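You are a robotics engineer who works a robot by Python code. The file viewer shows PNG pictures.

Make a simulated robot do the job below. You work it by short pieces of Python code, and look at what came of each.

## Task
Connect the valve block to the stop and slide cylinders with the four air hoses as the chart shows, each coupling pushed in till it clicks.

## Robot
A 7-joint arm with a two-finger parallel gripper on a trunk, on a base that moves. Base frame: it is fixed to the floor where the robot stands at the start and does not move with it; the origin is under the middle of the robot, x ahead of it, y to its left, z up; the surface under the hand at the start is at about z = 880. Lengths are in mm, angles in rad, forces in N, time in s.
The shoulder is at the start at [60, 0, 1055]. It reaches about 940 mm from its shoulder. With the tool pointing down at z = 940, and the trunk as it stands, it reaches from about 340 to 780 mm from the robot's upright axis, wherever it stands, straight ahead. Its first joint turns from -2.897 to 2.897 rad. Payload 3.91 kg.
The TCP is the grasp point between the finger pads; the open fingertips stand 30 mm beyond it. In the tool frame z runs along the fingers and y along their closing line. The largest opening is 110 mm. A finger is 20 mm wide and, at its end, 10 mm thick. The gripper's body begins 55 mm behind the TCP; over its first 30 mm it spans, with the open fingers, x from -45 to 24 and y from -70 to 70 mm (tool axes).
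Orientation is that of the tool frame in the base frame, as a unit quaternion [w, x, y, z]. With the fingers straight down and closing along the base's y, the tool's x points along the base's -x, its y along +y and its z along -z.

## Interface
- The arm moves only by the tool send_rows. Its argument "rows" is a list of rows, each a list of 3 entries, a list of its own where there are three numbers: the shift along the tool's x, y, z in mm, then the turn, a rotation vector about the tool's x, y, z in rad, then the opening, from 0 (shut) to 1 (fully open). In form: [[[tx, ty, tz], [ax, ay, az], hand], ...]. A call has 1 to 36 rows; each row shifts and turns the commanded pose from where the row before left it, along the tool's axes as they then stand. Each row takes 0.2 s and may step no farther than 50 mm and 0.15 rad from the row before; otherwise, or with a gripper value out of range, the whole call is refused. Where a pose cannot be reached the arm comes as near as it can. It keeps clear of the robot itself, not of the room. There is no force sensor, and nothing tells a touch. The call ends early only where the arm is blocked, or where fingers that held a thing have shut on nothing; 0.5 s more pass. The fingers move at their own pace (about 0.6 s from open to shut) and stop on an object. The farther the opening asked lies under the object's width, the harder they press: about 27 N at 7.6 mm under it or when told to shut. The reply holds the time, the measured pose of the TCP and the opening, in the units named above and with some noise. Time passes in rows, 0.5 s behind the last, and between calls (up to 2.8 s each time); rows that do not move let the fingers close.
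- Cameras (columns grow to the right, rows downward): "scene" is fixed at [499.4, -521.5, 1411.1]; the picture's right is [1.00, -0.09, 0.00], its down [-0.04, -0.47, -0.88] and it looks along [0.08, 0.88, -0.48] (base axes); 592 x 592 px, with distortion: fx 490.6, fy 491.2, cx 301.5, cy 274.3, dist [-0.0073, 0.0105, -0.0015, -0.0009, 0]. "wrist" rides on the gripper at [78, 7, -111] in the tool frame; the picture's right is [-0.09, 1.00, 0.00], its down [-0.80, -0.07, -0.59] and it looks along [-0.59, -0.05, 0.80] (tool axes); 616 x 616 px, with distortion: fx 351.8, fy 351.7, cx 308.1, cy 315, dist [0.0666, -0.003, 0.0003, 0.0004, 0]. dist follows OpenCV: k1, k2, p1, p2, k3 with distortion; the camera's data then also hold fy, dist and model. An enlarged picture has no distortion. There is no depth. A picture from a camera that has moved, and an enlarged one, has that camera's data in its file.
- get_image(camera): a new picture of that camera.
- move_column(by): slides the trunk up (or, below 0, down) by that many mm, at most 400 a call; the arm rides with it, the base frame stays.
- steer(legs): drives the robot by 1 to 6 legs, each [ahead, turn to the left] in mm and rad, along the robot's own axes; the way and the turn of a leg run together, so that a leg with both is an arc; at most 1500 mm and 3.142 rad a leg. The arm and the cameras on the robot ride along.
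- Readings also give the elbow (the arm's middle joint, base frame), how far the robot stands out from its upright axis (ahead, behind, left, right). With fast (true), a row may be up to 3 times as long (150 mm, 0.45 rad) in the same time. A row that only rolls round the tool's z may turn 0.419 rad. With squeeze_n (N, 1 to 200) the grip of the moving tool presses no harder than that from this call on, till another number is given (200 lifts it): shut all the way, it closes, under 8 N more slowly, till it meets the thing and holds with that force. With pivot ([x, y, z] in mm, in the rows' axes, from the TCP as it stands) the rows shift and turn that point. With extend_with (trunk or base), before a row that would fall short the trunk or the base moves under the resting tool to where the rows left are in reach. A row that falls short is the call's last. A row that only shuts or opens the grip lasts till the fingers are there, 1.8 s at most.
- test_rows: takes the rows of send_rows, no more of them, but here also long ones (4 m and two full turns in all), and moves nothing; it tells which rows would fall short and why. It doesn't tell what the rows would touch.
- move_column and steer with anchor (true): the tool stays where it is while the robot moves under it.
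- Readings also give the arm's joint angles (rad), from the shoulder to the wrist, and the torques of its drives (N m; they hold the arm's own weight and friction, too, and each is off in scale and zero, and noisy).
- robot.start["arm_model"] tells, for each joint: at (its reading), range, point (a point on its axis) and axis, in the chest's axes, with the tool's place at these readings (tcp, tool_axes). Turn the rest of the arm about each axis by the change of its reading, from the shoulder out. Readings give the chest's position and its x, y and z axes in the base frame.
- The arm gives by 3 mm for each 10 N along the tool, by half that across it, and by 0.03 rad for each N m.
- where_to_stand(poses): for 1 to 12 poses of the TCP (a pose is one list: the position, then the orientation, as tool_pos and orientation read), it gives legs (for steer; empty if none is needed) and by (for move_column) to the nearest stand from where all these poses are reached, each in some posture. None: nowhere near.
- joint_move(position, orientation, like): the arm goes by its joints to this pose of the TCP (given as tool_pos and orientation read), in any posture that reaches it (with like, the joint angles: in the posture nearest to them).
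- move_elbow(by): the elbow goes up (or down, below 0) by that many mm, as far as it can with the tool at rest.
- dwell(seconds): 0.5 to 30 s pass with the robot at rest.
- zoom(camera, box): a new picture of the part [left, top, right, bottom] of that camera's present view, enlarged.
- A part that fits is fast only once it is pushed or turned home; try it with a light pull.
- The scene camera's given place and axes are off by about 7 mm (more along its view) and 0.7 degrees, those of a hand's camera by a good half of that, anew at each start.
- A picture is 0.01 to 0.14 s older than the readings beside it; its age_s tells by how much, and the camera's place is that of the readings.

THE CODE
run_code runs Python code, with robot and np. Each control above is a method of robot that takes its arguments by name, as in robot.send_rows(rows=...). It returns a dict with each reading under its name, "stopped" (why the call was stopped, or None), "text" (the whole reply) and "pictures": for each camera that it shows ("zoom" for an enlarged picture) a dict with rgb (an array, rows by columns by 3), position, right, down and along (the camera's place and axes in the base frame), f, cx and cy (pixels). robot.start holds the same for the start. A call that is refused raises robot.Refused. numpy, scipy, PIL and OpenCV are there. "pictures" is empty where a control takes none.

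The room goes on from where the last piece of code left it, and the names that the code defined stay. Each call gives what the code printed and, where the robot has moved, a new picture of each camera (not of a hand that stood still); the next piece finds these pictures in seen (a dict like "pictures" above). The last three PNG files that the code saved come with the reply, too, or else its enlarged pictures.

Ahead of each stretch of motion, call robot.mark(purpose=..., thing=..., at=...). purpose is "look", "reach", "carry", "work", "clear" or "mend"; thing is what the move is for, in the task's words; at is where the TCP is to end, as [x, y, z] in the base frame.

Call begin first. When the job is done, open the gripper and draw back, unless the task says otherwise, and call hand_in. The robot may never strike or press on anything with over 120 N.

Request:
begin()

```text
The code runs in /workdir/runs/start0.
time_s: 0.0
tool_pos: [382.9, 90.4, 1173.3]
orientation: [0.0, 0.0, 1.0, 0.0]
gripper_width: 110.4
joint angles: [-0.003, -0.133, 0.239, 1.976, 0.031, 1.295, 0.232]
joint torques: [-0.39, -6.82, 0.0, -7.29, 0.0, 0.05, 0.0]
elbow: [47.5, 10.4, 1437.2]
trunk travel left (down, up): [-500.0, 110.0]
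robot x, y, heading: [0.1, 0.7, -0.0]
stands out: [430.0, 250.0, 258.0, 258.0]
chest position: [-0.4, 0.3, 1056.0]
chest axes: [[1.0, 0.0, 0.0], [0.0, 1.0, -0.0001], [0.0, 0.0001, 1.0]]
at 0 s; pictures: scene, wrist
```

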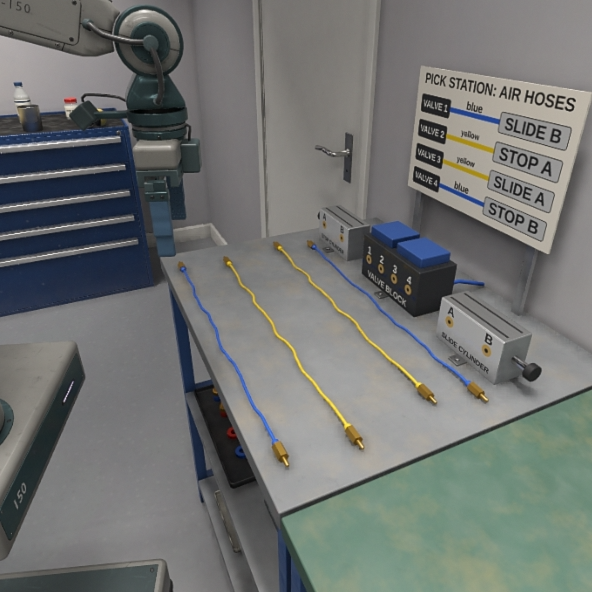

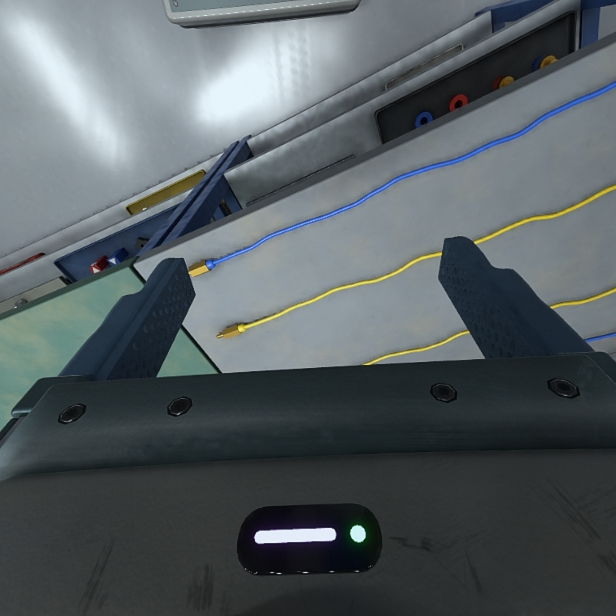

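```python
import json
print(robot.start.keys())
print(robot.start['arm_model'])
for k,v in robot.start['pictures'].items():
    print(k,{a:b for a,b in v.items() if a!='rgb'})
from PIL import Image
Z={}
for n,box in dict(chart=[400,60,592,252],blocks=[300,190,470,360],slide=[400,270,560,430]).items():
    r=robot.zoom(camera='scene',box=box); Z[n]=r['pictures']['zoom']
    print({a:b for a,b in Z[n].items() if a!='rgb'},Z[n]['rgb'].shape)
    Image.fromarray(Z[n]['rgb']).save(n+'.png')
```

```text
dict_keys(['stopped', 'text', 'time_s', 'tool_pos', 'orientation', 'gripper_width', 'joint angles', 'joint torques', 'elbow', 'trunk travel left (down, up)', 'robot x, y, heading', 'stands out', 'chest position', 'chest axes', 'pictures', 'arm_model'])
{'at': [-0.00419, -0.13247, 0.23859, 1.97606, 0.03194, 1.29469, 0.23213], 'range': [[-2.86234, 2.86234], [-1.46608, 2.05949], [-2.56563, 2.56563], [0.03491, 2.56563], [-2.86234, 2.86234], [-2.00713, 2.00713], [-3.00197, 3.00197]], 'point': [[60.0, -0.1, -159.9], [60.0, -0.1, 0.1], [44.9, -0.2, 113.1], [46.2, 8.7, 381.6], [160.8, 37.1, 387.4], [383.6, 89.7, 322.5], [383.6, 89.7, 252.5]], 'axis': [[0.0, 0.0001, -1.0], [-0.0042, 1.0, 0.0001], [-0.1321, -0.0007, 0.9912], [-0.2384, 0.9707, -0.0311], [0.9363, 0.2212, -0.2728], [-0.23, 0.9732, -0.0004], [0.0, -0.0004, -1.0]], 'slides': [False, False, False, False, False, False, False], 'tcp': [383.6, 89.6, 117.5], 'tool_axes': [[-1.0, 0.0, 0.0], [0.0, 1.0, -0.0004], [0.0, -0.0004, -1.0]]}
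scene {'position': array([ 499.4, -521.5, 1411.1]), 'right': array([ 0.9957, -0.0922,  0.    ]), 'down': array([-0.044 , -0.4747, -0.879 ]), 'along': array([ 0.0811,  0.8753, -0.4767]), 'f': 490.6, 'cx': 301.5, 'cy': 274.3, 'fy': 491.2, 'dist': array([-0.0073,  0.0105, -0.0015, -0.0009,  0.    ]), 'model': 'radial', 'age_s': 0.101}
wrist {'position': array([ 303.6,   95. , 1283.5]), 'right': array([ 0.0886,  0.996 , -0.0015]), 'down': array([ 0.8011, -0.0704,  0.5944]), 'along': array([ 0.5919, -0.054 , -0.8042]), 'f': 351.8, 'cx': 308.1, 'cy': 315.0, 'fy': 351.7, 'dist': array([ 0.0666, -0.003 ,  0.0003,  0.0004,  0.    ]), 'model': 'radial', 'age_s': 0.041}
{'position': array([ 499.4, -521.5, 1411.1]), 'right': array([ 0.9957, -0.0922,  0.    ]), 'down': array([-0.044 , -0.4747, -0.879 ]), 'along': array([ 0.0811,  0.8753, -0.4767]), 'f': 1507.1, 'cx': -302.9, 'cy': 658.3, 'age_s': 0.101} (592, 592, 3)
{'position': array([ 499.4, -521.5, 1411.1]), 'right': array([ 0.9957, -0.0922,  0.    ]), 'down': array([-0.044 , -0.4747, -0.879 ]), 'along': array([ 0.0811,  0.8753, -0.4767]), 'f': 1704.7, 'cx': 5.1, 'cy': 293.0, 'age_s': 0.101} (592, 592, 3)
{'position': array([ 499.4, -521.5, 1411.1]), 'right': array([ 0.9957, -0.0922,  0.    ]), 'down': array([-0.044 , -0.4747, -0.879 ]), 'along': array([ 0.0811,  0.8753, -0.4767]), 'f': 1804.5, 'cx': -362.7, 'cy': 16.2, 'age_s': 0.101} (592, 592, 3)
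at 0 s; pictures: chart.png, blocks.png, slide.png
```

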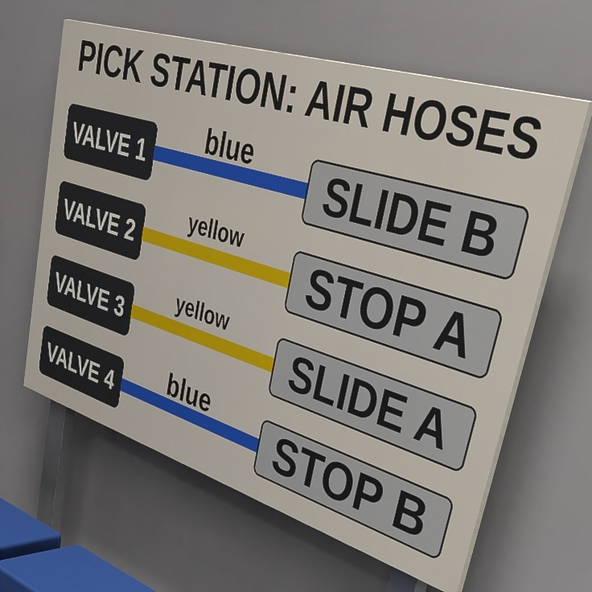

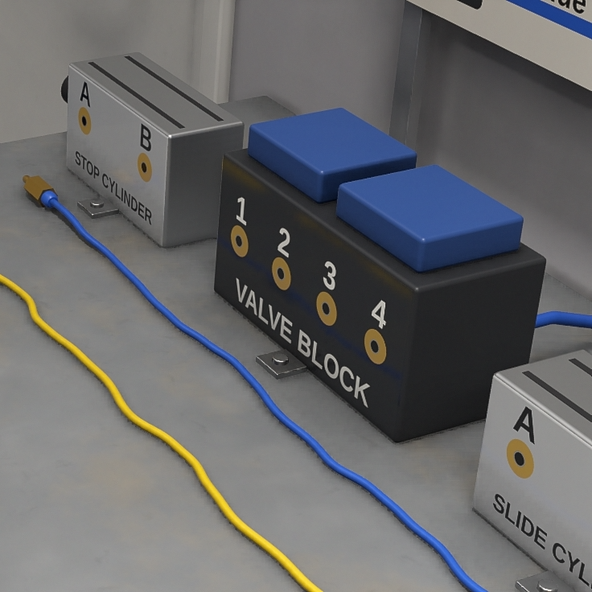

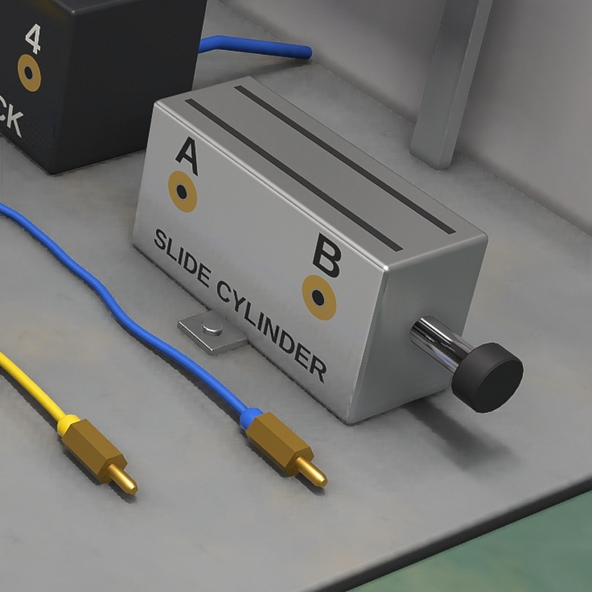

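```python
import cv2
from scipy.spatial.transform import Rotation as Rot
def ray(p,u,v):
    if 'dist' in p and p['dist'] is not None:
        K=np.array([[p['f'],0,p['cx']],[0,p.get('fy',p['f']),p['cy']],[0,0,1]])
        x,y=cv2.undistortPoints(np.array([[[u,v]]],float),K,np.array(p['dist']))[0,0]
    else:
        x=(u-p['cx'])/p['f'];y=(v-p['cy'])/p['f']
    d=x*np.array(p['right'])+y*np.array(p['down'])+np.array(p['along'])
    return np.array(p['position']),d/np.linalg.norm(d)
def onz(p,u,v,z):
    o,d=ray(p,u,v);return o+d*(z-o[2])/d[2]
def proj(p,X):
    q=np.array(X,float)-p['position']
    c=np.array([q@p['right'],q@p['down'],q@p['along']])
    if 'dist' in p:
        K=np.array([[p['f'],0,p['cx']],[0,p.get('fy',p['f']),p['cy']],[0,0,1]])
        return cv2.projectPoints(c[None],np.zeros(3),np.zeros(3),K,np.array(p['dist']))[0][0,0]
    return np.array([p['cx']+p['f']*c[0]/c[2],p['cy']+p['f']*c[1]/c[2]])
def zoom(cam,box,name=None):
    r=robot.zoom(camera=cam,box=[int(b) for b in box]); p=r['pictures']['zoom']
    if name:
        Z[name]=p; Image.fromarray(p['rgb']).save(name+'.png')
    return p
np.set_printoptions(precision=2,suppress=True)
S0=robot.start['pictures']['scene'];W0=robot.start['pictures']['wrist']
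zoom('scene',[260,390,380,510],'near12')
zoom('scene',[165,205,325,365],'farends')
zoom('wrist',[160,230,280,350],'w12')
for n,uv in dict(b1n=(281,452),y1n=(354,436),y2n=(426,392),b2n=(476,391),b1f=(182,266),y1f=(227,261),y2f=(278,246),b2f=(311,244),edge1=(281,514),edge2=(161,258),edge3=(591,387)).items():
    print(n,onz(S0,*uv,887))
print(onz(W0,200,268,887),onz(W0,231,331,887))
```

```text
b1n [514.94 -55.66 887.  ]
y1n [617.95 -37.06 887.  ]
y2n [746.1   40.62 887.  ]
b2n [824.55  35.41 887.  ]
b1f [317.16 506.14 887.  ]
y1f [419.72 522.37 887.  ]
y2f [543.63 594.23 887.  ]
b2f [627.29 598.41 887.  ]
edge1 [ 509.84 -147.82  887.  ]
edge2 [262.31 552.58 887.  ]
edge3 [1008.93   27.01  887.  ]
[509.58 -61.6  887.  ] [614.33 -45.25 887.  ]
at 0 s; pictures: near12.png, farends.png, w12.png
```

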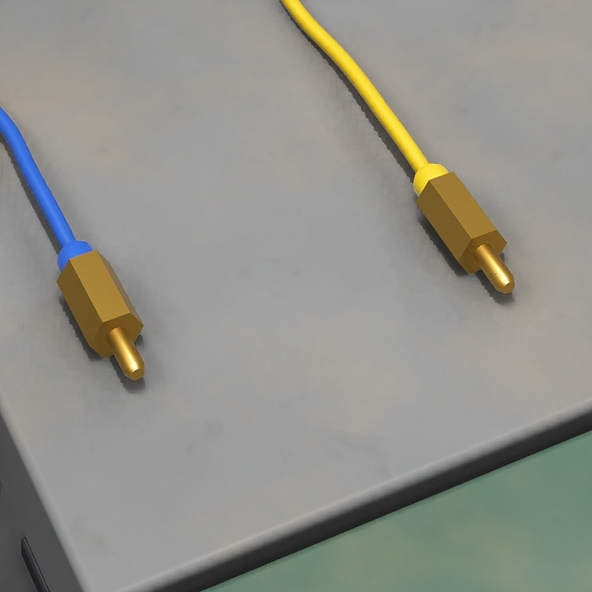

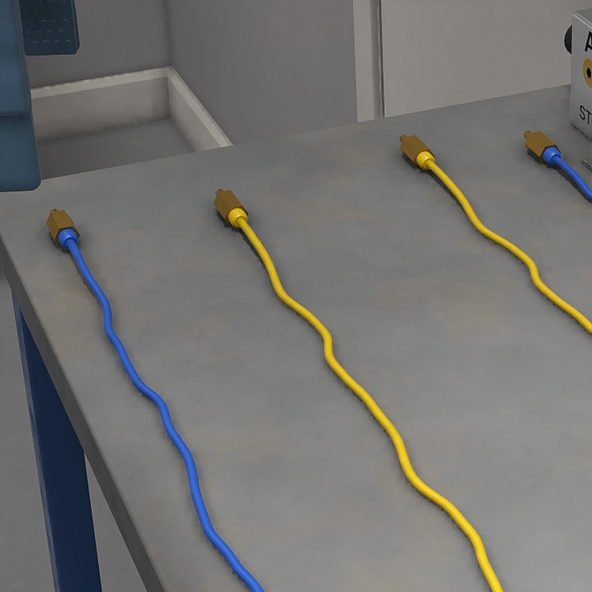

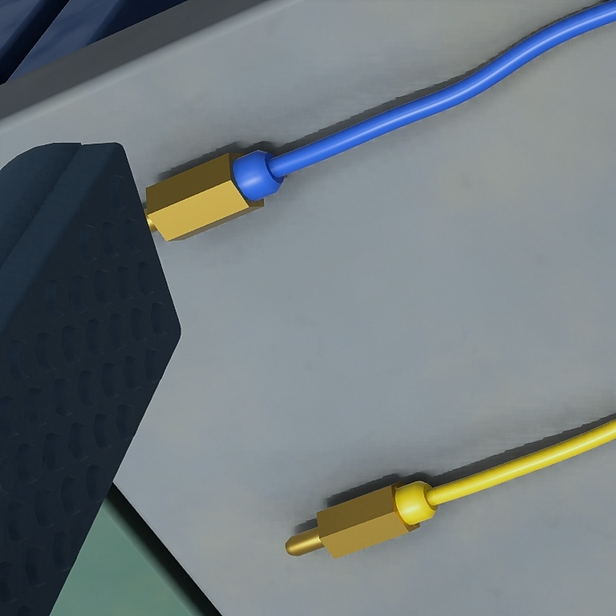

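```python
zoom('scene',[295,185,394,284],'s_stop')
zoom('scene',[355,222,454,321],'s_valve')
zoom('scene',[425,290,524,389],'s_slide')
for z in (700,800,850,880,900):
    print(z,onz(S0,77,343,z),onz(S0,0,520,z),onz(W0,168,18,z),onz(W0,358,5,z))
for z in (200,250,300,350):
    print(z,onz(S0,163,560,z),onz(S0,0,574,z),onz(W0,170,22,z),onz(W0,356,8,z))
```

```text
700 [ 48.07 486.91 700.  ] [ 70.97  16.23 700.  ] [264.37 -75.89 700.  ] [271.85 157.6  700.  ]
800 [111.54 345.1  800.  ] [131.22 -59.39 800.  ] [271.09 -46.61 800.  ] [277.29 146.87 800.  ]
850 [143.28 274.19 850.  ] [161.35 -97.2  850.  ] [274.45 -31.96 850.  ] [280.01 141.51 850.  ]
880 [162.32 231.65 880.  ] [ 179.42 -119.89  880.  ] [276.47 -23.18 880.  ] [281.64 138.29 880.  ]
900 [175.01 203.29 900.  ] [ 191.47 -135.01  900.  ] [277.82 -17.32 900.  ] [282.73 136.15 900.  ]
200 [222.88 242.37 200.  ] [-166.03  244.77  200.  ] [ 237.54 -220.17  200.  ] [249.03 206.79 200.  ]
250 [234.29 210.84 250.  ] [-138.55  213.14  250.  ] [ 240.59 -205.63  250.  ] [251.54 201.63 250.  ]
300 [245.71 179.3  300.  ] [-111.08  181.5   300.  ] [ 243.64 -191.08  300.  ] [254.06 196.48 300.  ]
350 [257.12 147.76 350.  ] [-83.61 149.87 350.  ] [ 246.69 -176.54  350.  ] [256.58 191.32 350.  ]
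at 0 s; pictures: s_stop.png, s_valve.png, s_slide.png
```

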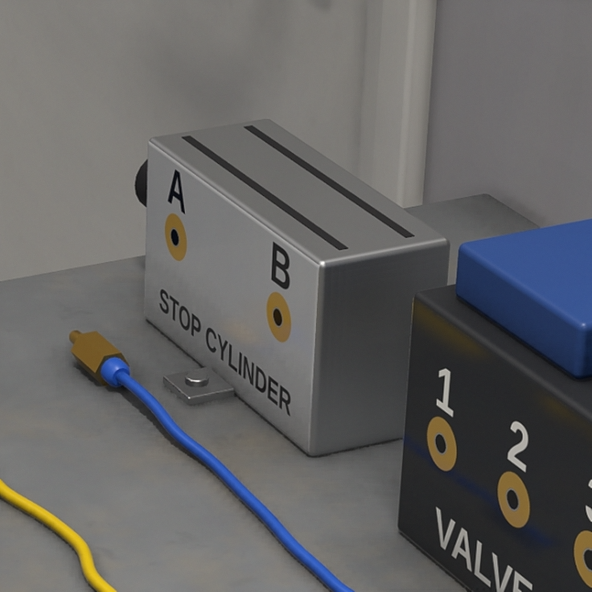

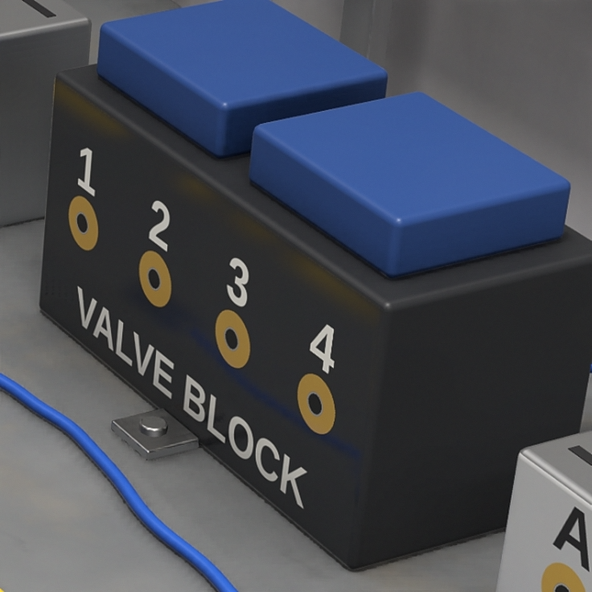

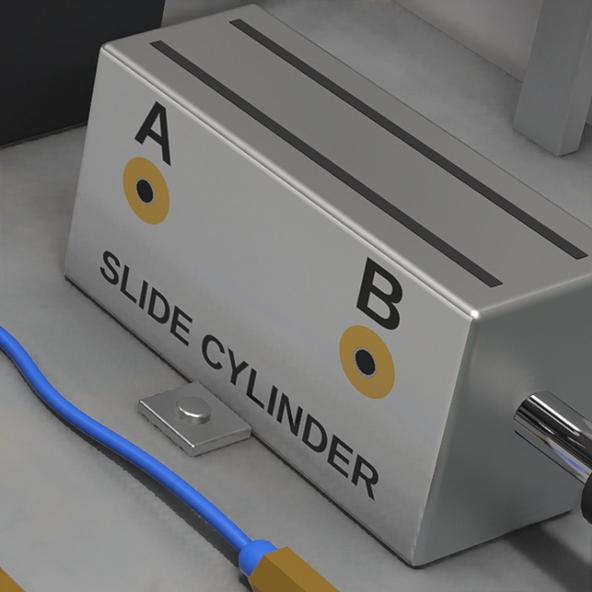

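```python
def onplane(p,u,v,P0,n):
    o,d=ray(p,u,v);return o+d*((np.array(P0)-o)@n)/(d@n)
def tri(obs):
    A=np.zeros((3,3));b=np.zeros(3);rs=[]
    for p,u,v in obs:
        o,d=ray(p,u,v);M=np.eye(3)-np.outer(d,d);A+=M;b+=M@o;rs.append((o,M))
    X=np.linalg.solve(A,b);return X,np.array([np.linalg.norm(M@(X-o)) for o,M in rs])
TH=np.radians(19.4)
def uv(X,th=None):
    th=TH if th is None else th
    c,s=np.cos(th),np.sin(th);return np.array([c*X[0]+s*X[1],-s*X[0]+c*X[1],X[2]])
def xy(U,th=None):
    th=TH if th is None else th
    c,s=np.cos(th),np.sin(th);return np.array([c*U[0]-s*U[1],s*U[0]+c*U[1],U[2]])
D={'s_stop':([(146,320),(311,456)],{'STA':(175,237),'STB':(278,317),'top':(323,263)}),
's_valve':([(40,312),(354,571)],{'V1':(82,223),'V2':(154,278),'V3':(232,338),'V4':(316,403),'top':(387,307)}),
's_slide':([(64,276),(415,567)],{'SLA':(145,191),'SLB':(366,362),'top':(474,315)})}
for k,(b,ps) in D.items():
    a0=onz(Z[k],*b[0],880);a1=onz(Z[k],*b[1],880);d=a0-a1;L=np.linalg.norm(d);d/=L
    n=np.array([d[1],-d[0],0]);print(k,uv(a0),uv(a1),L,np.degrees(np.arctan2(n[1],n[0])))
    for m,q in ps.items(): X=onplane(Z[k],*q,a0,n);print('  ',m,X,uv(X))
print('carriage',tri([(S0,77,347),(W0,358,5)]))
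print('post',uv(onz(S0,519,314,880)))
U_=xy([1,0,0])
for q in [(407,185),(549,253),(421,66)]: print(uv(onplane(S0,*q,onz(S0,519,314,880),U_)))
print('edge',uv(onz(S0,281,514,880)),uv(onz(S0,161,258,880)),uv(onz(W0,135,265,880)),uv(onz(W0,600,42,880)))
print(tri([(Z['near12'],508,288),(Z['w12'],286,549)]),tri([(Z['near12'],132,310),(Z['w12'],168,240)]))
print(tri([(S0,281,514),(W0,133,265)]))
zoom('scene',[0,320,272,592],'body')
```

```text
s_stop [831.73 390.91 880.  ] [832.79 245.5  880.  ] 145.40756703593257 19.816491203937662
   STA [663.23 621.22 928.87] [831.91 365.65 928.87]
   STB [693.52 537.14 928.2 ] [832.56 276.28 928.2 ]
   top [704.57 506.49 964.25] [832.8  243.7  964.25]
s_valve [831.31 175.13 880.  ] [832.95 -21.45 880.  ] 196.59178405038332 19.878380090259277
   V1 [734.08 418.78 928.85] [831.51 151.17 928.85]
   V2 [750.28 373.99 928.8 ] [831.9  103.54 928.8 ]
   V3 [766.59 328.88 928.6 ] [832.3   55.58 928.6 ]
   V4 [782.87 283.86 928.26] [832.7    7.7  928.26]
   top [792.53 257.13 977.88] [832.94 -20.71 977.88]
s_slide [831.72 -89.05 880.  ] [ 832.75 -236.44  880.  ] 147.38994748681728 19.798464510707653
   SLA [823.33 166.56 928.34] [ 831.91 -116.37  928.34]
   SLB [853.79  81.94 927.88] [ 832.54 -206.31  927.88]
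   top [863.76  54.25 963.17] [ 832.74 -235.74  963.17]
carriage (array([253.09, 114.34, 965.67]), array([36.34, 36.34]))
post [1029.17  -97.95  880.  ]
[1029.17  303.81 1024.09]
[1029.17 -127.1  1026.85]
[1029.17  298.62 1297.96]
edge [ 433.58 -304.11  880.  ] [432.74 448.66 880.  ] [ 425.85 -303.26  880.  ] [425.74 216.56 880.  ]
(array([622.63, -66.64, 892.17]), array([2.6, 2.6])) (array([519.17, -69.16, 897.17]), array([3.27, 3.27]))
(array([ 506.08, -145.7 ,  881.02]), array([4.23, 4.23]))
at 0 s; pictures: body.png
```

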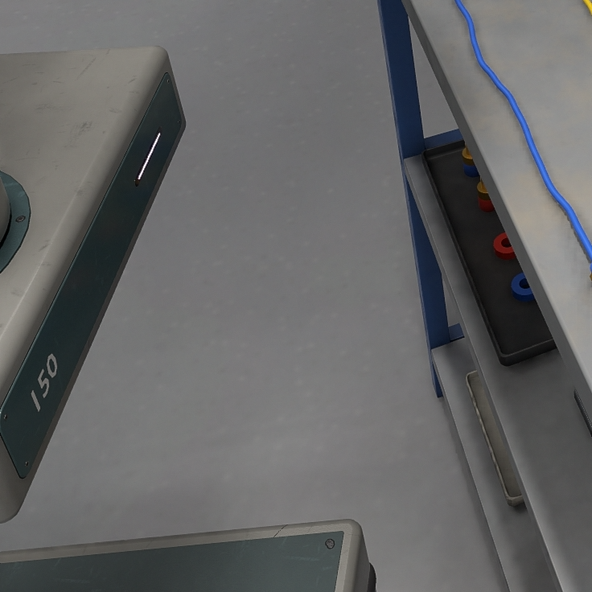

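```python
zoom('scene',[90,110,250,270],'s_grip')
zoom('wrist',[90,230,250,390],'w_fl')
zoom('wrist',[420,220,580,380],'w_fr')
for i in range(5):
    r=robot.get_image(camera='wrist');p=r['pictures']['wrist'];print([k for k in r.keys()] if i==0 else '',r.get('tool_pos'),r.get('orientation'),p['position'],list(p['along']))
print(r['text'])
def Rtool(yaw):  # fingers down, coupling (tool -x) pointing along yaw in base frame
    return Rot.from_euler('z',yaw).as_matrix()@np.diag([-1.,1,-1])
def quat(R):
    q=Rot.from_matrix(R).as_quat();return [q[3],q[0],q[1],q[2]]
def q2R(q): return Rot.from_quat([q[1],q[2],q[3],q[0]]).as_matrix()
poses=[]
for u,v,z,y in [(815,366,952,0),(815,-206,952,0),(789,-241,912,-90),(789,355,912,90),(467,-224,912,-90),(467,372,912,90),(717,379,912,90)]:
    poses.append([float(a) for a in list(xy([u,v,z]))+quat(Rtool(TH+np.radians(y)))])
print(robot.where_to_stand(poses=poses)['text'])
```

```text
['stopped', 'text', 'taken', 'pictures'] None None [ 303.6   95.  1283.5] [np.float64(0.5919), np.float64(-0.054), np.float64(-0.8042)]
 None None [ 303.6   95.  1283.5] [np.float64(0.5919), np.float64(-0.054), np.float64(-0.8042)]
 None None [ 303.6   95.  1283.5] [np.float64(0.5919), np.float64(-0.054), np.float64(-0.8042)]
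 None None [ 303.6   95.  1283.5] [np.float64(0.5919), np.float64(-0.054), np.float64(-0.8042)]
 None None [ 303.6   95.  1283.5] [np.float64(0.5919), np.float64(-0.054), np.float64(-0.8042)]
taken
legs: None
by: None
at 0 s; pictures: scene, wrist, s_grip.png, w_fl.png, w_fr.png
```

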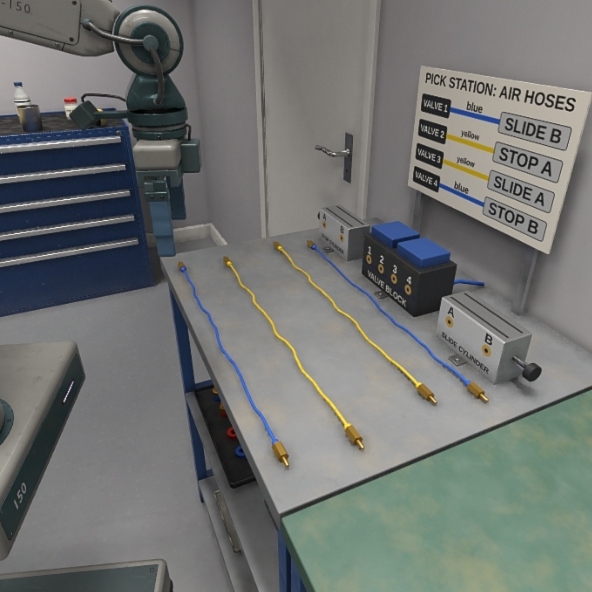

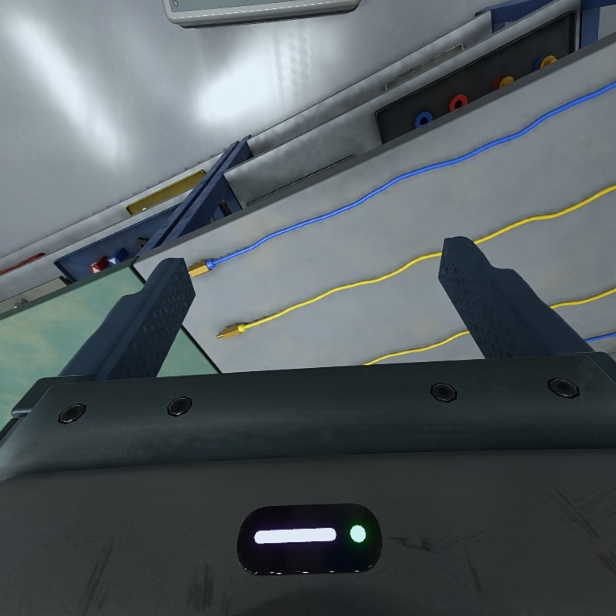

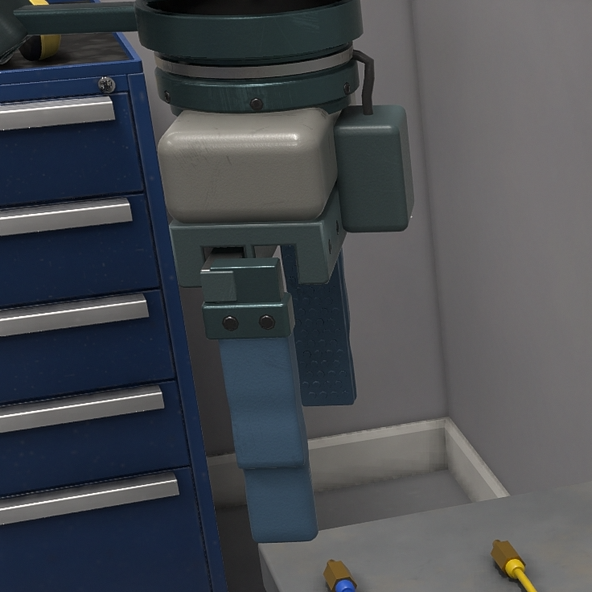

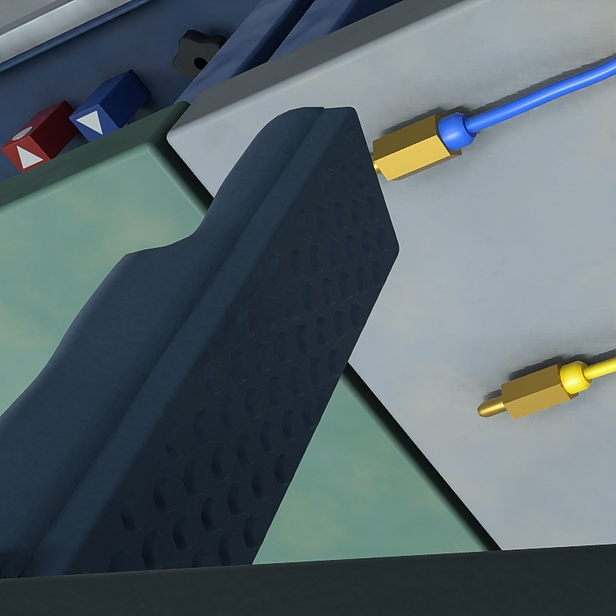

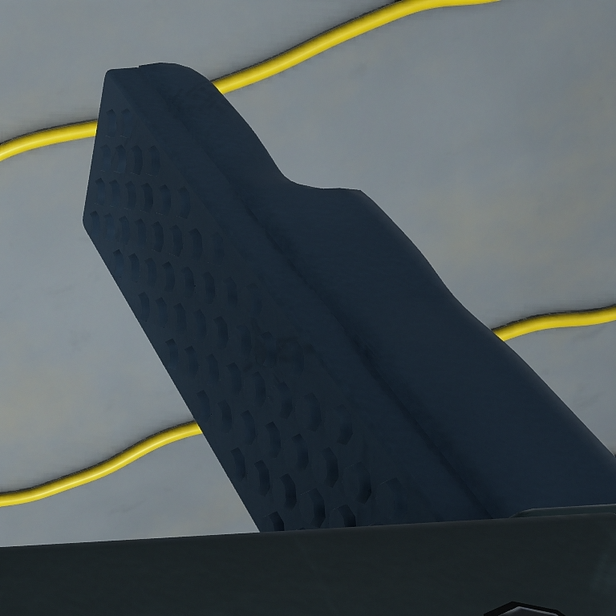

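```python
AM=robot.start['arm_model']
from scipy.optimize import least_squares
def fk(q):
    R=np.eye(3);t=np.zeros(3)
    for i in range(7):
        a=np.array(AM['axis'][i]);a=a/np.linalg.norm(a);p=np.array(AM['point'][i])
        Ri=Rot.from_rotvec(a*(q[i]-AM['at'][i])).as_matrix()
        t=t+R@(p-Ri@p);R=R@Ri
    return R@np.array(AM['tcp'])+t,R@np.array(AM['tool_axes']).T
P=np.array(AM['point']);print(np.linalg.norm(P[3]-P[1]),np.linalg.norm(P[5]-P[3]))
for q4 in (0.035,0.2,0.3,0.5,0.7,0.9,1.1):
    p,R=fk([0,0,0,q4,0,0,0]);w=p-205*R[:,2];print(q4,np.linalg.norm(w-P[1]))
for i,ps in enumerate(poses): print(i,robot.where_to_stand(poses=[ps])['text'])
print(robot.where_to_stand(poses=poses[:2])['text'])
print(robot.where_to_stand(poses=poses[:4])['text'])
T0=np.array(robot.start['tool_pos']);R0=q2R(robot.start['orientation'])
print(R0.T@(W0['position']-T0))
for y,n in ((-55.2,'w_fl'),(55.2,'w_fr')):
    for x in (10,-10): print(n,x,proj(Z[n],T0+R0@[x,y,30]),proj(Z['s_grip'],T0+R0@[x,y,30]))
```

```text
381.8509264097705 351.9837638300949
0.035 731.1312874911777
0.2 733.831504705749
0.3 733.0423537522277
0.5 725.9831070882931
0.7 711.6826552518677
0.9 690.2846627565746
1.1 662.0042221919387
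0 legs: [[0.0, -1.571], [-525.0, 0.0], [0.0, 1.833]]
by: 100.0
1 legs: [[150.0, 0.0], [0.0, 0.262]]
by: 100.0
2 legs: [[0.0, -0.785], [318.2, 0.0], [0.0, 1.047]]
by: 0.0
3 legs: [[0.0, 1.25], [237.2, 0.0], [0.0, -0.988]]
by: 0.0
4 legs: []
by: 0.0
5 legs: []
by: 0.0
6 legs: [[0.0, -1.571], [-300.0, 0.0], [0.0, 1.571]]
by: 0.0
legs: None
by: None
legs: None
by: None
[  79.3    4.6 -110.2]
w_fl 10 [370.69 122.47] [249.97 536.88]
w_fl -10 [417.31 265.95] [310.99 534.43]
w_fr 10 [96.87 81.03] [296.93 410.94]
w_fr -10 [ 74.39 236.28] [349.45 409.12]
at 0 s; pictures: scene, wrist
```

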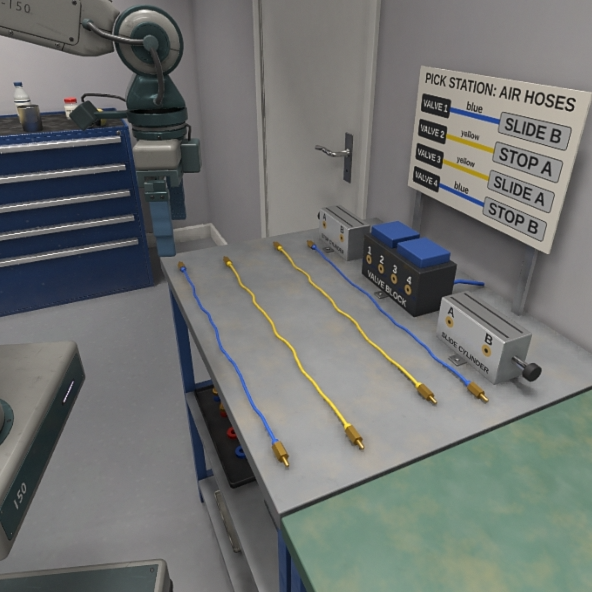

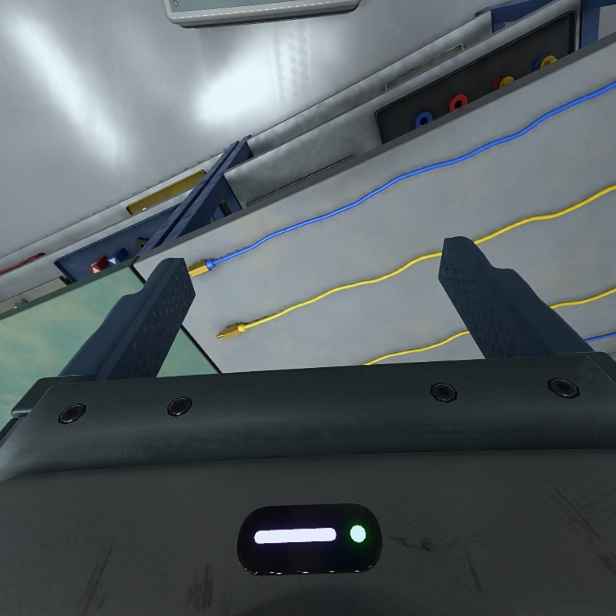

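```python
TH=np.radians(19.6)
def rel_row(T,R,T2,R2,h):
    return [[float(a) for a in R.T@(np.array(T2)-T)],[float(a) for a in Rot.from_matrix(R.T@R2).as_rotvec()],float(h)]
su,sv=140,65
for u,v,z,y in [(820,366,952,0),(820,-206,952,0),(789,-241,912,-90),(789,355,912,90),(789,355,1000,90),(789,-241,1000,-90),(467,-224,912,-90),(467,372,912,90),(717,379,912,90),(467,100,912,-90)]:
    r=robot.test_rows(rows=[rel_row(T0,R0,[u-su,v-sv,z],Rtool(np.radians(y)),1)])
    print((u,v,z,y),r['text'])
print('legs',uv(onz(S0,201,502,0)),uv(onz(W0,247,137,0)))
for z in (100,150,200): print('shelf',z,uv(onz(W0,255,138,z)),uv(onz(W0,470,17,z)),uv(onz(S0,199,481,z)))
```

```text
(820, 366, 952, 0) every row is in reach
(820, -206, 952, 0) every row is in reach
(789, -241, 912, -90) every row is in reach
(789, 355, 912, 90) every row is in reach
(789, 355, 1000, 90) every row is in reach
(789, -241, 1000, -90) every row is in reach
(467, -224, 912, -90) every row is in reach
(467, 372, 912, 90) every row is in reach
(717, 379, 912, 90) every row is in reach
(467, 100, 912, -90) would fall short: row 1 (row 1: joint 4 at its end (1 is at the shoulder); short by 9.0 mm and 0.052 rad; the last pose is in reach with the trunk moved by -50.0 mm; with extend_with the robot looks for a place from which the rows are in reach)
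legs [440.06 429.09   0.  ] [ 439.95 -290.07    0.  ]
shelf 100 [ 442.57 -247.88  100.  ] [441.14 372.03 100.  ] [443.44 428.47 100.  ]
shelf 150 [ 437.31 -237.93  150.  ] [435.93 355.79 150.  ] [437.8  387.01 150.  ]
shelf 200 [ 432.04 -227.98  200.  ] [430.72 339.55 200.  ] [432.16 345.54 200.  ]
at 0 s; pictures: scene, wrist
```

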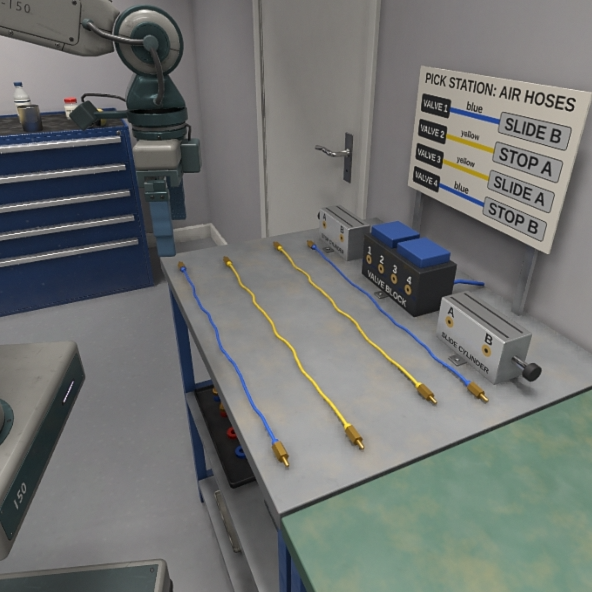

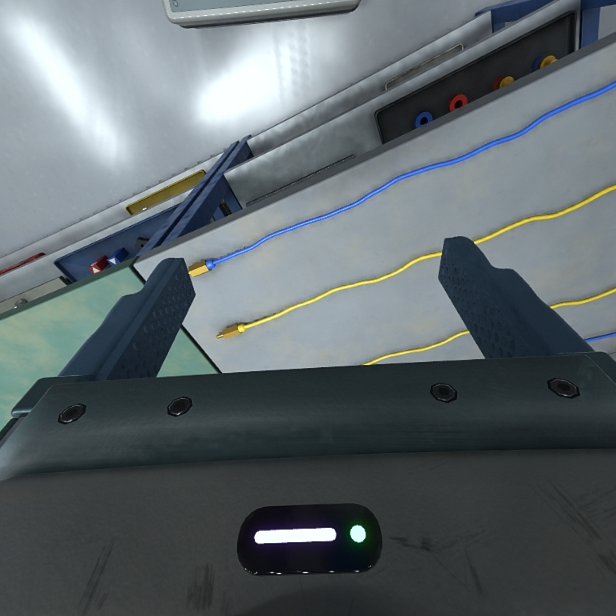

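```python
su,sv=138,60
phi=2*np.arctan2(sv,su);Rr=np.hypot(su,sv)/2/np.sin(phi/2)
legs=[[0,float(TH+phi)],[float(Rr*phi),float(-phi)]];print(legs)
robot.mark(purpose='reach',thing='yellow air hose, right coupling',at=[float(a) for a in xy([su+383,sv+90,1173])])
r=robot.steer(legs=legs);print(r['text']);last=r
```

```text
[[0, 1.1623392144738705], [154.78205832035871, -0.8202546810829819]]
time_s: 5.5
tool_pos: [424.1, 340.5, 1172.9]
orientation: [0.0, -0.2, 0.98, 0.0]
gripper_width: 110.4
joint angles: [-0.005, -0.133, 0.239, 1.974, 0.031, 1.297, 0.232]
joint torques: [-0.21, -6.86, -0.01, -7.31, -0.12, -0.06, 0.06]
elbow: [144.1, 137.0, 1437.6]
trunk travel left (down, up): [-500.0, 110.0]
robot x, y, heading: [106.7, 107.6, 0.401]
stands out: [430.0, 250.0, 258.0, 258.0]
chest position: [104.7, 108.7, 1055.4]
chest axes: [[0.921, 0.3895, 0.0003], [-0.3895, 0.921, -0.0002], [-0.0004, 0.0001, 1.0]]
at 5 s; pictures: scene, wrist
```

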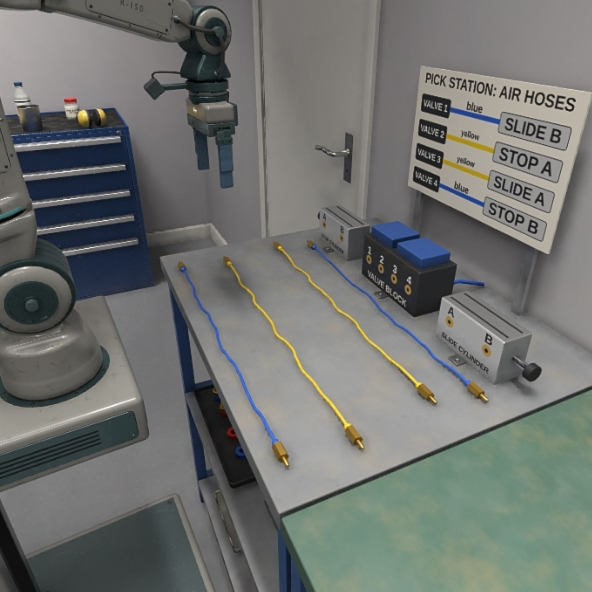

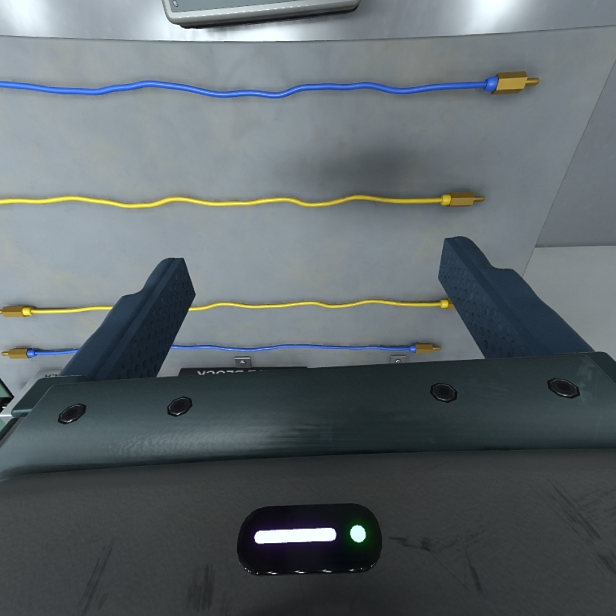

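```python
W1=seen['wrist'];T1=np.array(last['tool_pos']);R1=q2R(last['orientation'])
np.set_printoptions(precision=4,suppress=True)
def camR(p): return np.array([p['right'],p['down'],p['along']]).T
print(last['orientation'],R1.T@(W1['position']-T1));print(R1.T@camR(W1));print(R0.T@camR(W0))
print(last['pictures'].keys())
for k,p in last['pictures'].items(): print(k,p['position'],p['along'])
print(W1['position'],W1['along'])
np.set_printoptions(precision=2,suppress=True)
def zat(cam,X,size=None,name=None,ref=None):
    ref=ref or (S0 if cam=='scene' else robot.get_image(camera='wrist')['pictures']['wrist'])
    N=592 if cam=='scene' else 616
    size=size or (99 if cam=='scene' else 103)
    c=proj(ref,X);l=int(np.clip(round(c[0]-size/2),0,N-size));t=int(np.clip(round(c[1]-size/2),0,N-size))
    return zoom(cam,[l,t,l+size,t+size],name)
def sheet(items,fn,half=50,sc=3,cols=4):
    # items: (picture, centre px, label); crops with tick grid
    tiles=[]
    for p,c,lab in items:
        cx,cy=int(round(c[0])),int(round(c[1]))
        im=cv2.copyMakeBorder(p['rgb'],400,400,400,400,cv2.BORDER_CONSTANT)[cy-half+400:cy+half+400,cx-half+400:cx+half+400]
        im=cv2.resize(im,None,fx=sc,fy=sc,interpolation=cv2.INTER_CUBIC)
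        cv2.putText(im,lab,(3,14),0,0.5,(255,0,0),1);tiles.append(im)
    while len(tiles)%cols: tiles.append(tiles[0]*0)
    Image.fromarray(np.vstack([np.hstack(tiles[i:i+cols]) for i in range(0,len(tiles),cols)])).save(fn)
    def back(x,y):
        w=2*half*sc;i=int(y//w)*cols+int(x//w);p,c,lab=items[i]
        return p,round(c[0])-half+(x%w+.5)/sc-.5,round(c[1])-half+(y%w+.5)/sc-.5
    return back
pts={'b1f':onz(W1,538,80,888),'y1f':onz(W1,484,198,888),'b2f':onz(W1,440,349,888),'boltV':onz(W1,242,361,886),'boltST':onz(W1,398,360,886),'b2n':onz(W1,3,354,888)}
items=[]
for k,X in pts.items():
    for cam in ('wrist','scene'):
        p=zat(cam,X,ref=W1 if cam=='wrist' else S0);items.append((p,proj(p,X+(np.array([5,4,0]) if cam=='scene' else 0)),k+' '+cam))
bk1=sheet(items,'sheet.png')
```

```text
[0.0, -0.2, 0.98, 0.0] [  79.5107    7.7777 -112.8   ]
[[-0.0909 -0.8017 -0.5907]
 [ 0.9959 -0.0727 -0.0545]
 [ 0.0008 -0.5932  0.8051]]
[[-0.0886 -0.8011 -0.5919]
 [ 0.996  -0.0704 -0.054 ]
 [ 0.0015 -0.5944  0.8042]]
dict_keys([])
[ 347.9  316.5 1285.7] [ 0.5648  0.1813 -0.8051]
at 5 s; pictures: sheet.png
```

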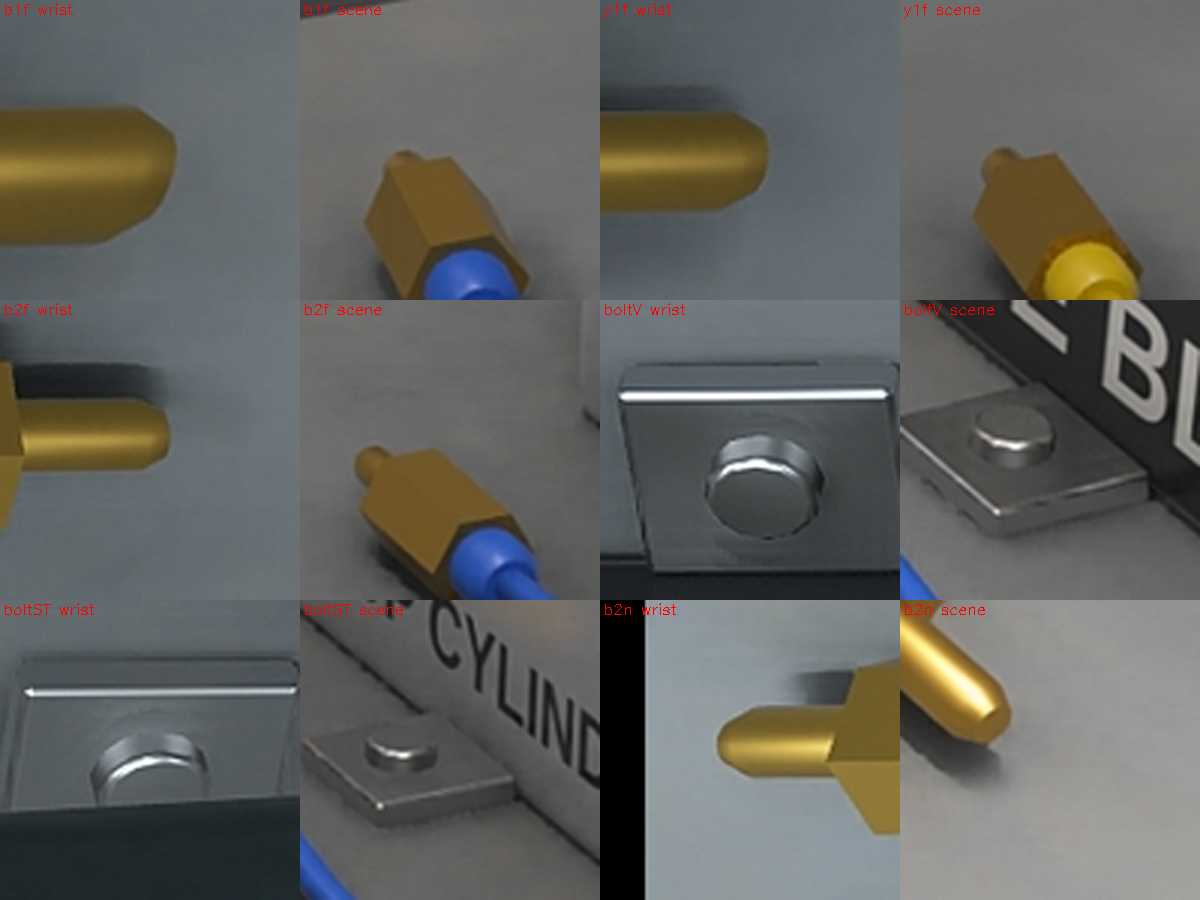

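```python
OBS=[] # (point name, picture, u, v, view id)
for nm,xy_ in [('boltV',(764,497)),('boltV',(1012,428)),('b2n_tip',(720,745)),('b2n_tip',(993,727)),('boltST',(400,739)),('boltST',(151,793))]:
    p,a,b=bk1(*xy_);OBS.append((nm,p,a,b,'S' if p['position'][1]<-500 else 1))
for nm in ('boltV','b2n_tip','boltST'):
    X,e=tri([(o[1],o[2],o[3]) for o in OBS if o[0]==nm]);print(nm,uv(X),e)
print('y2n',uv(onz(W1,14,312,889)),uv(onz(S0,426,392,889)))
from scipy.interpolate import CubicSpline,PchipInterpolator
from scipy.special import comb
CAM0=np.array([78.,7,-111])
Rc=Rtool(0.401);Tc=(T1+W1['position']-Rc@CAM0)/2;Hc=1.0
LOG=[]
def plan(ctrl,R2=None,h=None,vmax=42,wmax=0.14,rot=(0,1),hw=(0,1),nmin=2):
    # Bezier curve from the commanded pose through control points; eased speed
    R2=Rc if R2 is None else R2;h=Hc if h is None else h
    Pn=np.array([Tc]+[np.array(c,float) for c in ctrl]);n=len(Pn)-1
    s=np.linspace(0,1,801);B=np.array([comb(n,i)*s**i*(1-s)**(n-i) for i in range(n+1)]).T@Pn
    L=np.r_[0,np.cumsum(np.linalg.norm(np.diff(B,axis=0),axis=1))];f=L/L[-1] if L[-1]>1e-6 else s
    yaw=lambda R:np.arctan2((xy([0,1,0])@-R[:,0]),(xy([1,0,0])@-R[:,0]))+TH
    y0,y1=yaw(Rc),yaw(R2);e0=Rot.from_matrix(Rtool(y0).T@Rc).as_rotvec();e1=Rot.from_matrix(Rtool(y1).T@R2).as_rotvec()
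    g=np.clip((f-rot[0])/(rot[1]-rot[0]),0,1);gh=np.clip((f-hw[0])/(hw[1]-hw[0]),0,1)
    ang=np.hypot(y1-y0,np.linalg.norm(e1-e0))
    c=np.r_[0,np.cumsum(np.maximum(np.diff(L)/vmax,np.diff(g)*ang/wmax)+1e-9)]
    N=max(nmin,int(np.ceil(c[-1])))
    while True:
        k=np.arange(N);w=np.minimum(1,np.minimum(k+1,N-k)/2.5)
        if w.sum()>=c[-1]:break
        N+=1
    cs=np.cumsum(w)/w.sum()*c[-1];out=[]
    for x in cs:
        gi=np.interp(x,c,g)
        out.append((np.array([np.interp(x,c,B[:,j]) for j in range(3)]),Rtool(y0+gi*(y1-y0))@Rot.from_rotvec(e0+gi*(e1-e0)).as_matrix(),Hc+(h-Hc)*np.interp(x,c,gh)))
    return out
def torows(ps):
    T,R=Tc,Rc;rows=[]
    for T2,R2,h in ps: rows.append(rel_row(T,R,T2,R2,np.clip(h,0,1)));T,R=T2,R2
    return rows
def run(ps,test=True,**kw):
    global Tc,Rc,Hc,last
    rows=torows(ps)
    if test:
        t=robot.test_rows(rows=rows)['text']
        if 'every row' not in t: raise RuntimeError(t)
    r=robot.send_rows(rows=rows,**kw);last=r
    Tc,Rc,Hc=ps[-1][0].copy(),ps[-1][1].copy(),float(ps[-1][2])
    Tm=np.array(r['tool_pos']);Rm=q2R(r['orientation']);LOG.append((Tc.copy(),Rc.copy(),r))
    print(len(rows),'rows; stopped:',r['stopped'],'| cmd',uv(Tc),'meas-cmd',uv(Tm-Tc),'rot mrad',1e3*uv(Rot.from_matrix(Rm@Rc.T).as_rotvec()),'grip',r['gripper_width'])
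    print('   q',r['joint angles'],'tau',r['joint torques'],'trunk',r['trunk travel left (down, up)'])
    return r
def mark(p,t,at): robot.mark(purpose=p,thing=t,at=[round(float(a),1) for a in at])
tgt=xy([711,-213,965])
mark('reach','yellow air hose, right coupling',xy([711,-213,913]))
r=run(plan([tgt+[0,0,130],tgt],Rtool(TH-np.pi/2),0.4,rot=(0,.92)))
```

```text
boltV [814.53  68.55 890.87] [0.12 0.12]
b2n_tip [ 781.1  -273.02  892.87] [1.64 1.64]
boltST [815.84 306.88 892.45] [1.27 1.27]
y2n [ 709.18 -221.1   889.  ] [ 714.89 -213.72  889.  ]
15 rows; stopped: None | cmd [ 711. -213.  965.] meas-cmd [ 0.08  0.98 -0.4 ] rot mrad [-0.48 -2.79 -3.88] grip 42.9
   q [0.417, 0.7, -0.222, 1.443, 0.169, 1.016, 0.955] tau [-0.52, -21.88, -1.3, -6.46, 0.02, -0.06, 0.03] trunk [-500.0, 110.0]
at 9 s; pictures: scene, wrist
```

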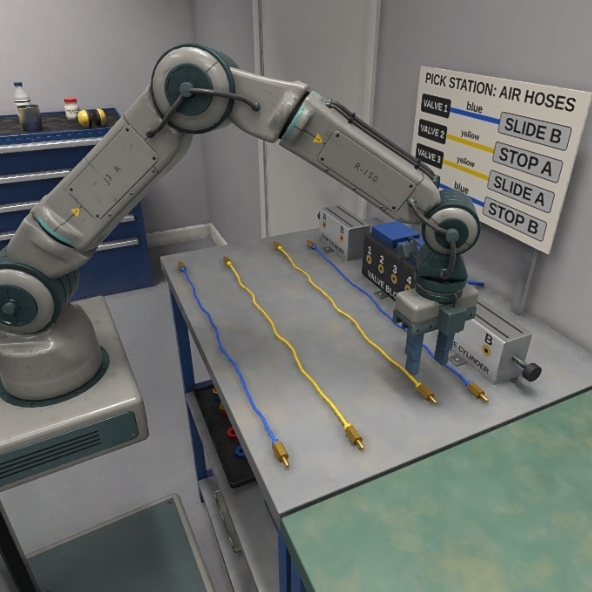

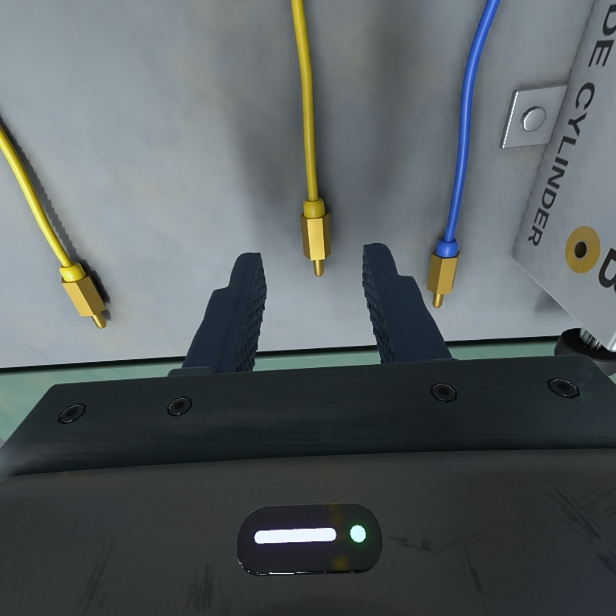

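```python
W2=seen['wrist'];print(Rc.T@(W2['position']-Tc));print((Rc.T@camR(W2)).round(4).tolist())
VIEW={0:(T0,R0,W0),1:(T1,R1,W1),2:(np.array(last['tool_pos']),q2R(last['orientation']),W2)}
def pair(ps,fn):
    H=max(p['rgb'].shape[0] for p in ps)
    Image.fromarray(np.hstack([cv2.copyMakeBorder(p['rgb'],0,H-p['rgb'].shape[0],0,616-p['rgb'].shape[1],cv2.BORDER_CONSTANT) for p in ps])).save(fn)
Z['w2_y']=zoom('wrist',[265,185,368,288]);Z['s2_y']=zoom('scene',[395,325,494,424]);pair([Z['w2_y'],Z['s2_y']],'a.png')
Z['w2_fl']=zoom('wrist',[195,235,298,338]);Z['w2_fr']=zoom('wrist',[358,225,461,328]);pair([Z['w2_fl'],Z['w2_fr']],'b.png')
Z['w2_y1']=zoom('wrist',[35,245,138,348]);Z['w2_sl']=zoom('wrist',[416,85,616,285]);pair([Z['w2_y1'],Z['w2_sl']],'c.png')
```

```text
[  78.53    6.78 -111.8 ]
[[-0.0917, -0.8016, -0.5908], [0.9957, -0.0745, -0.0534], [-0.0013, -0.5933, 0.8049]]
at 9 s; pictures: a.png, b.png, c.png
```

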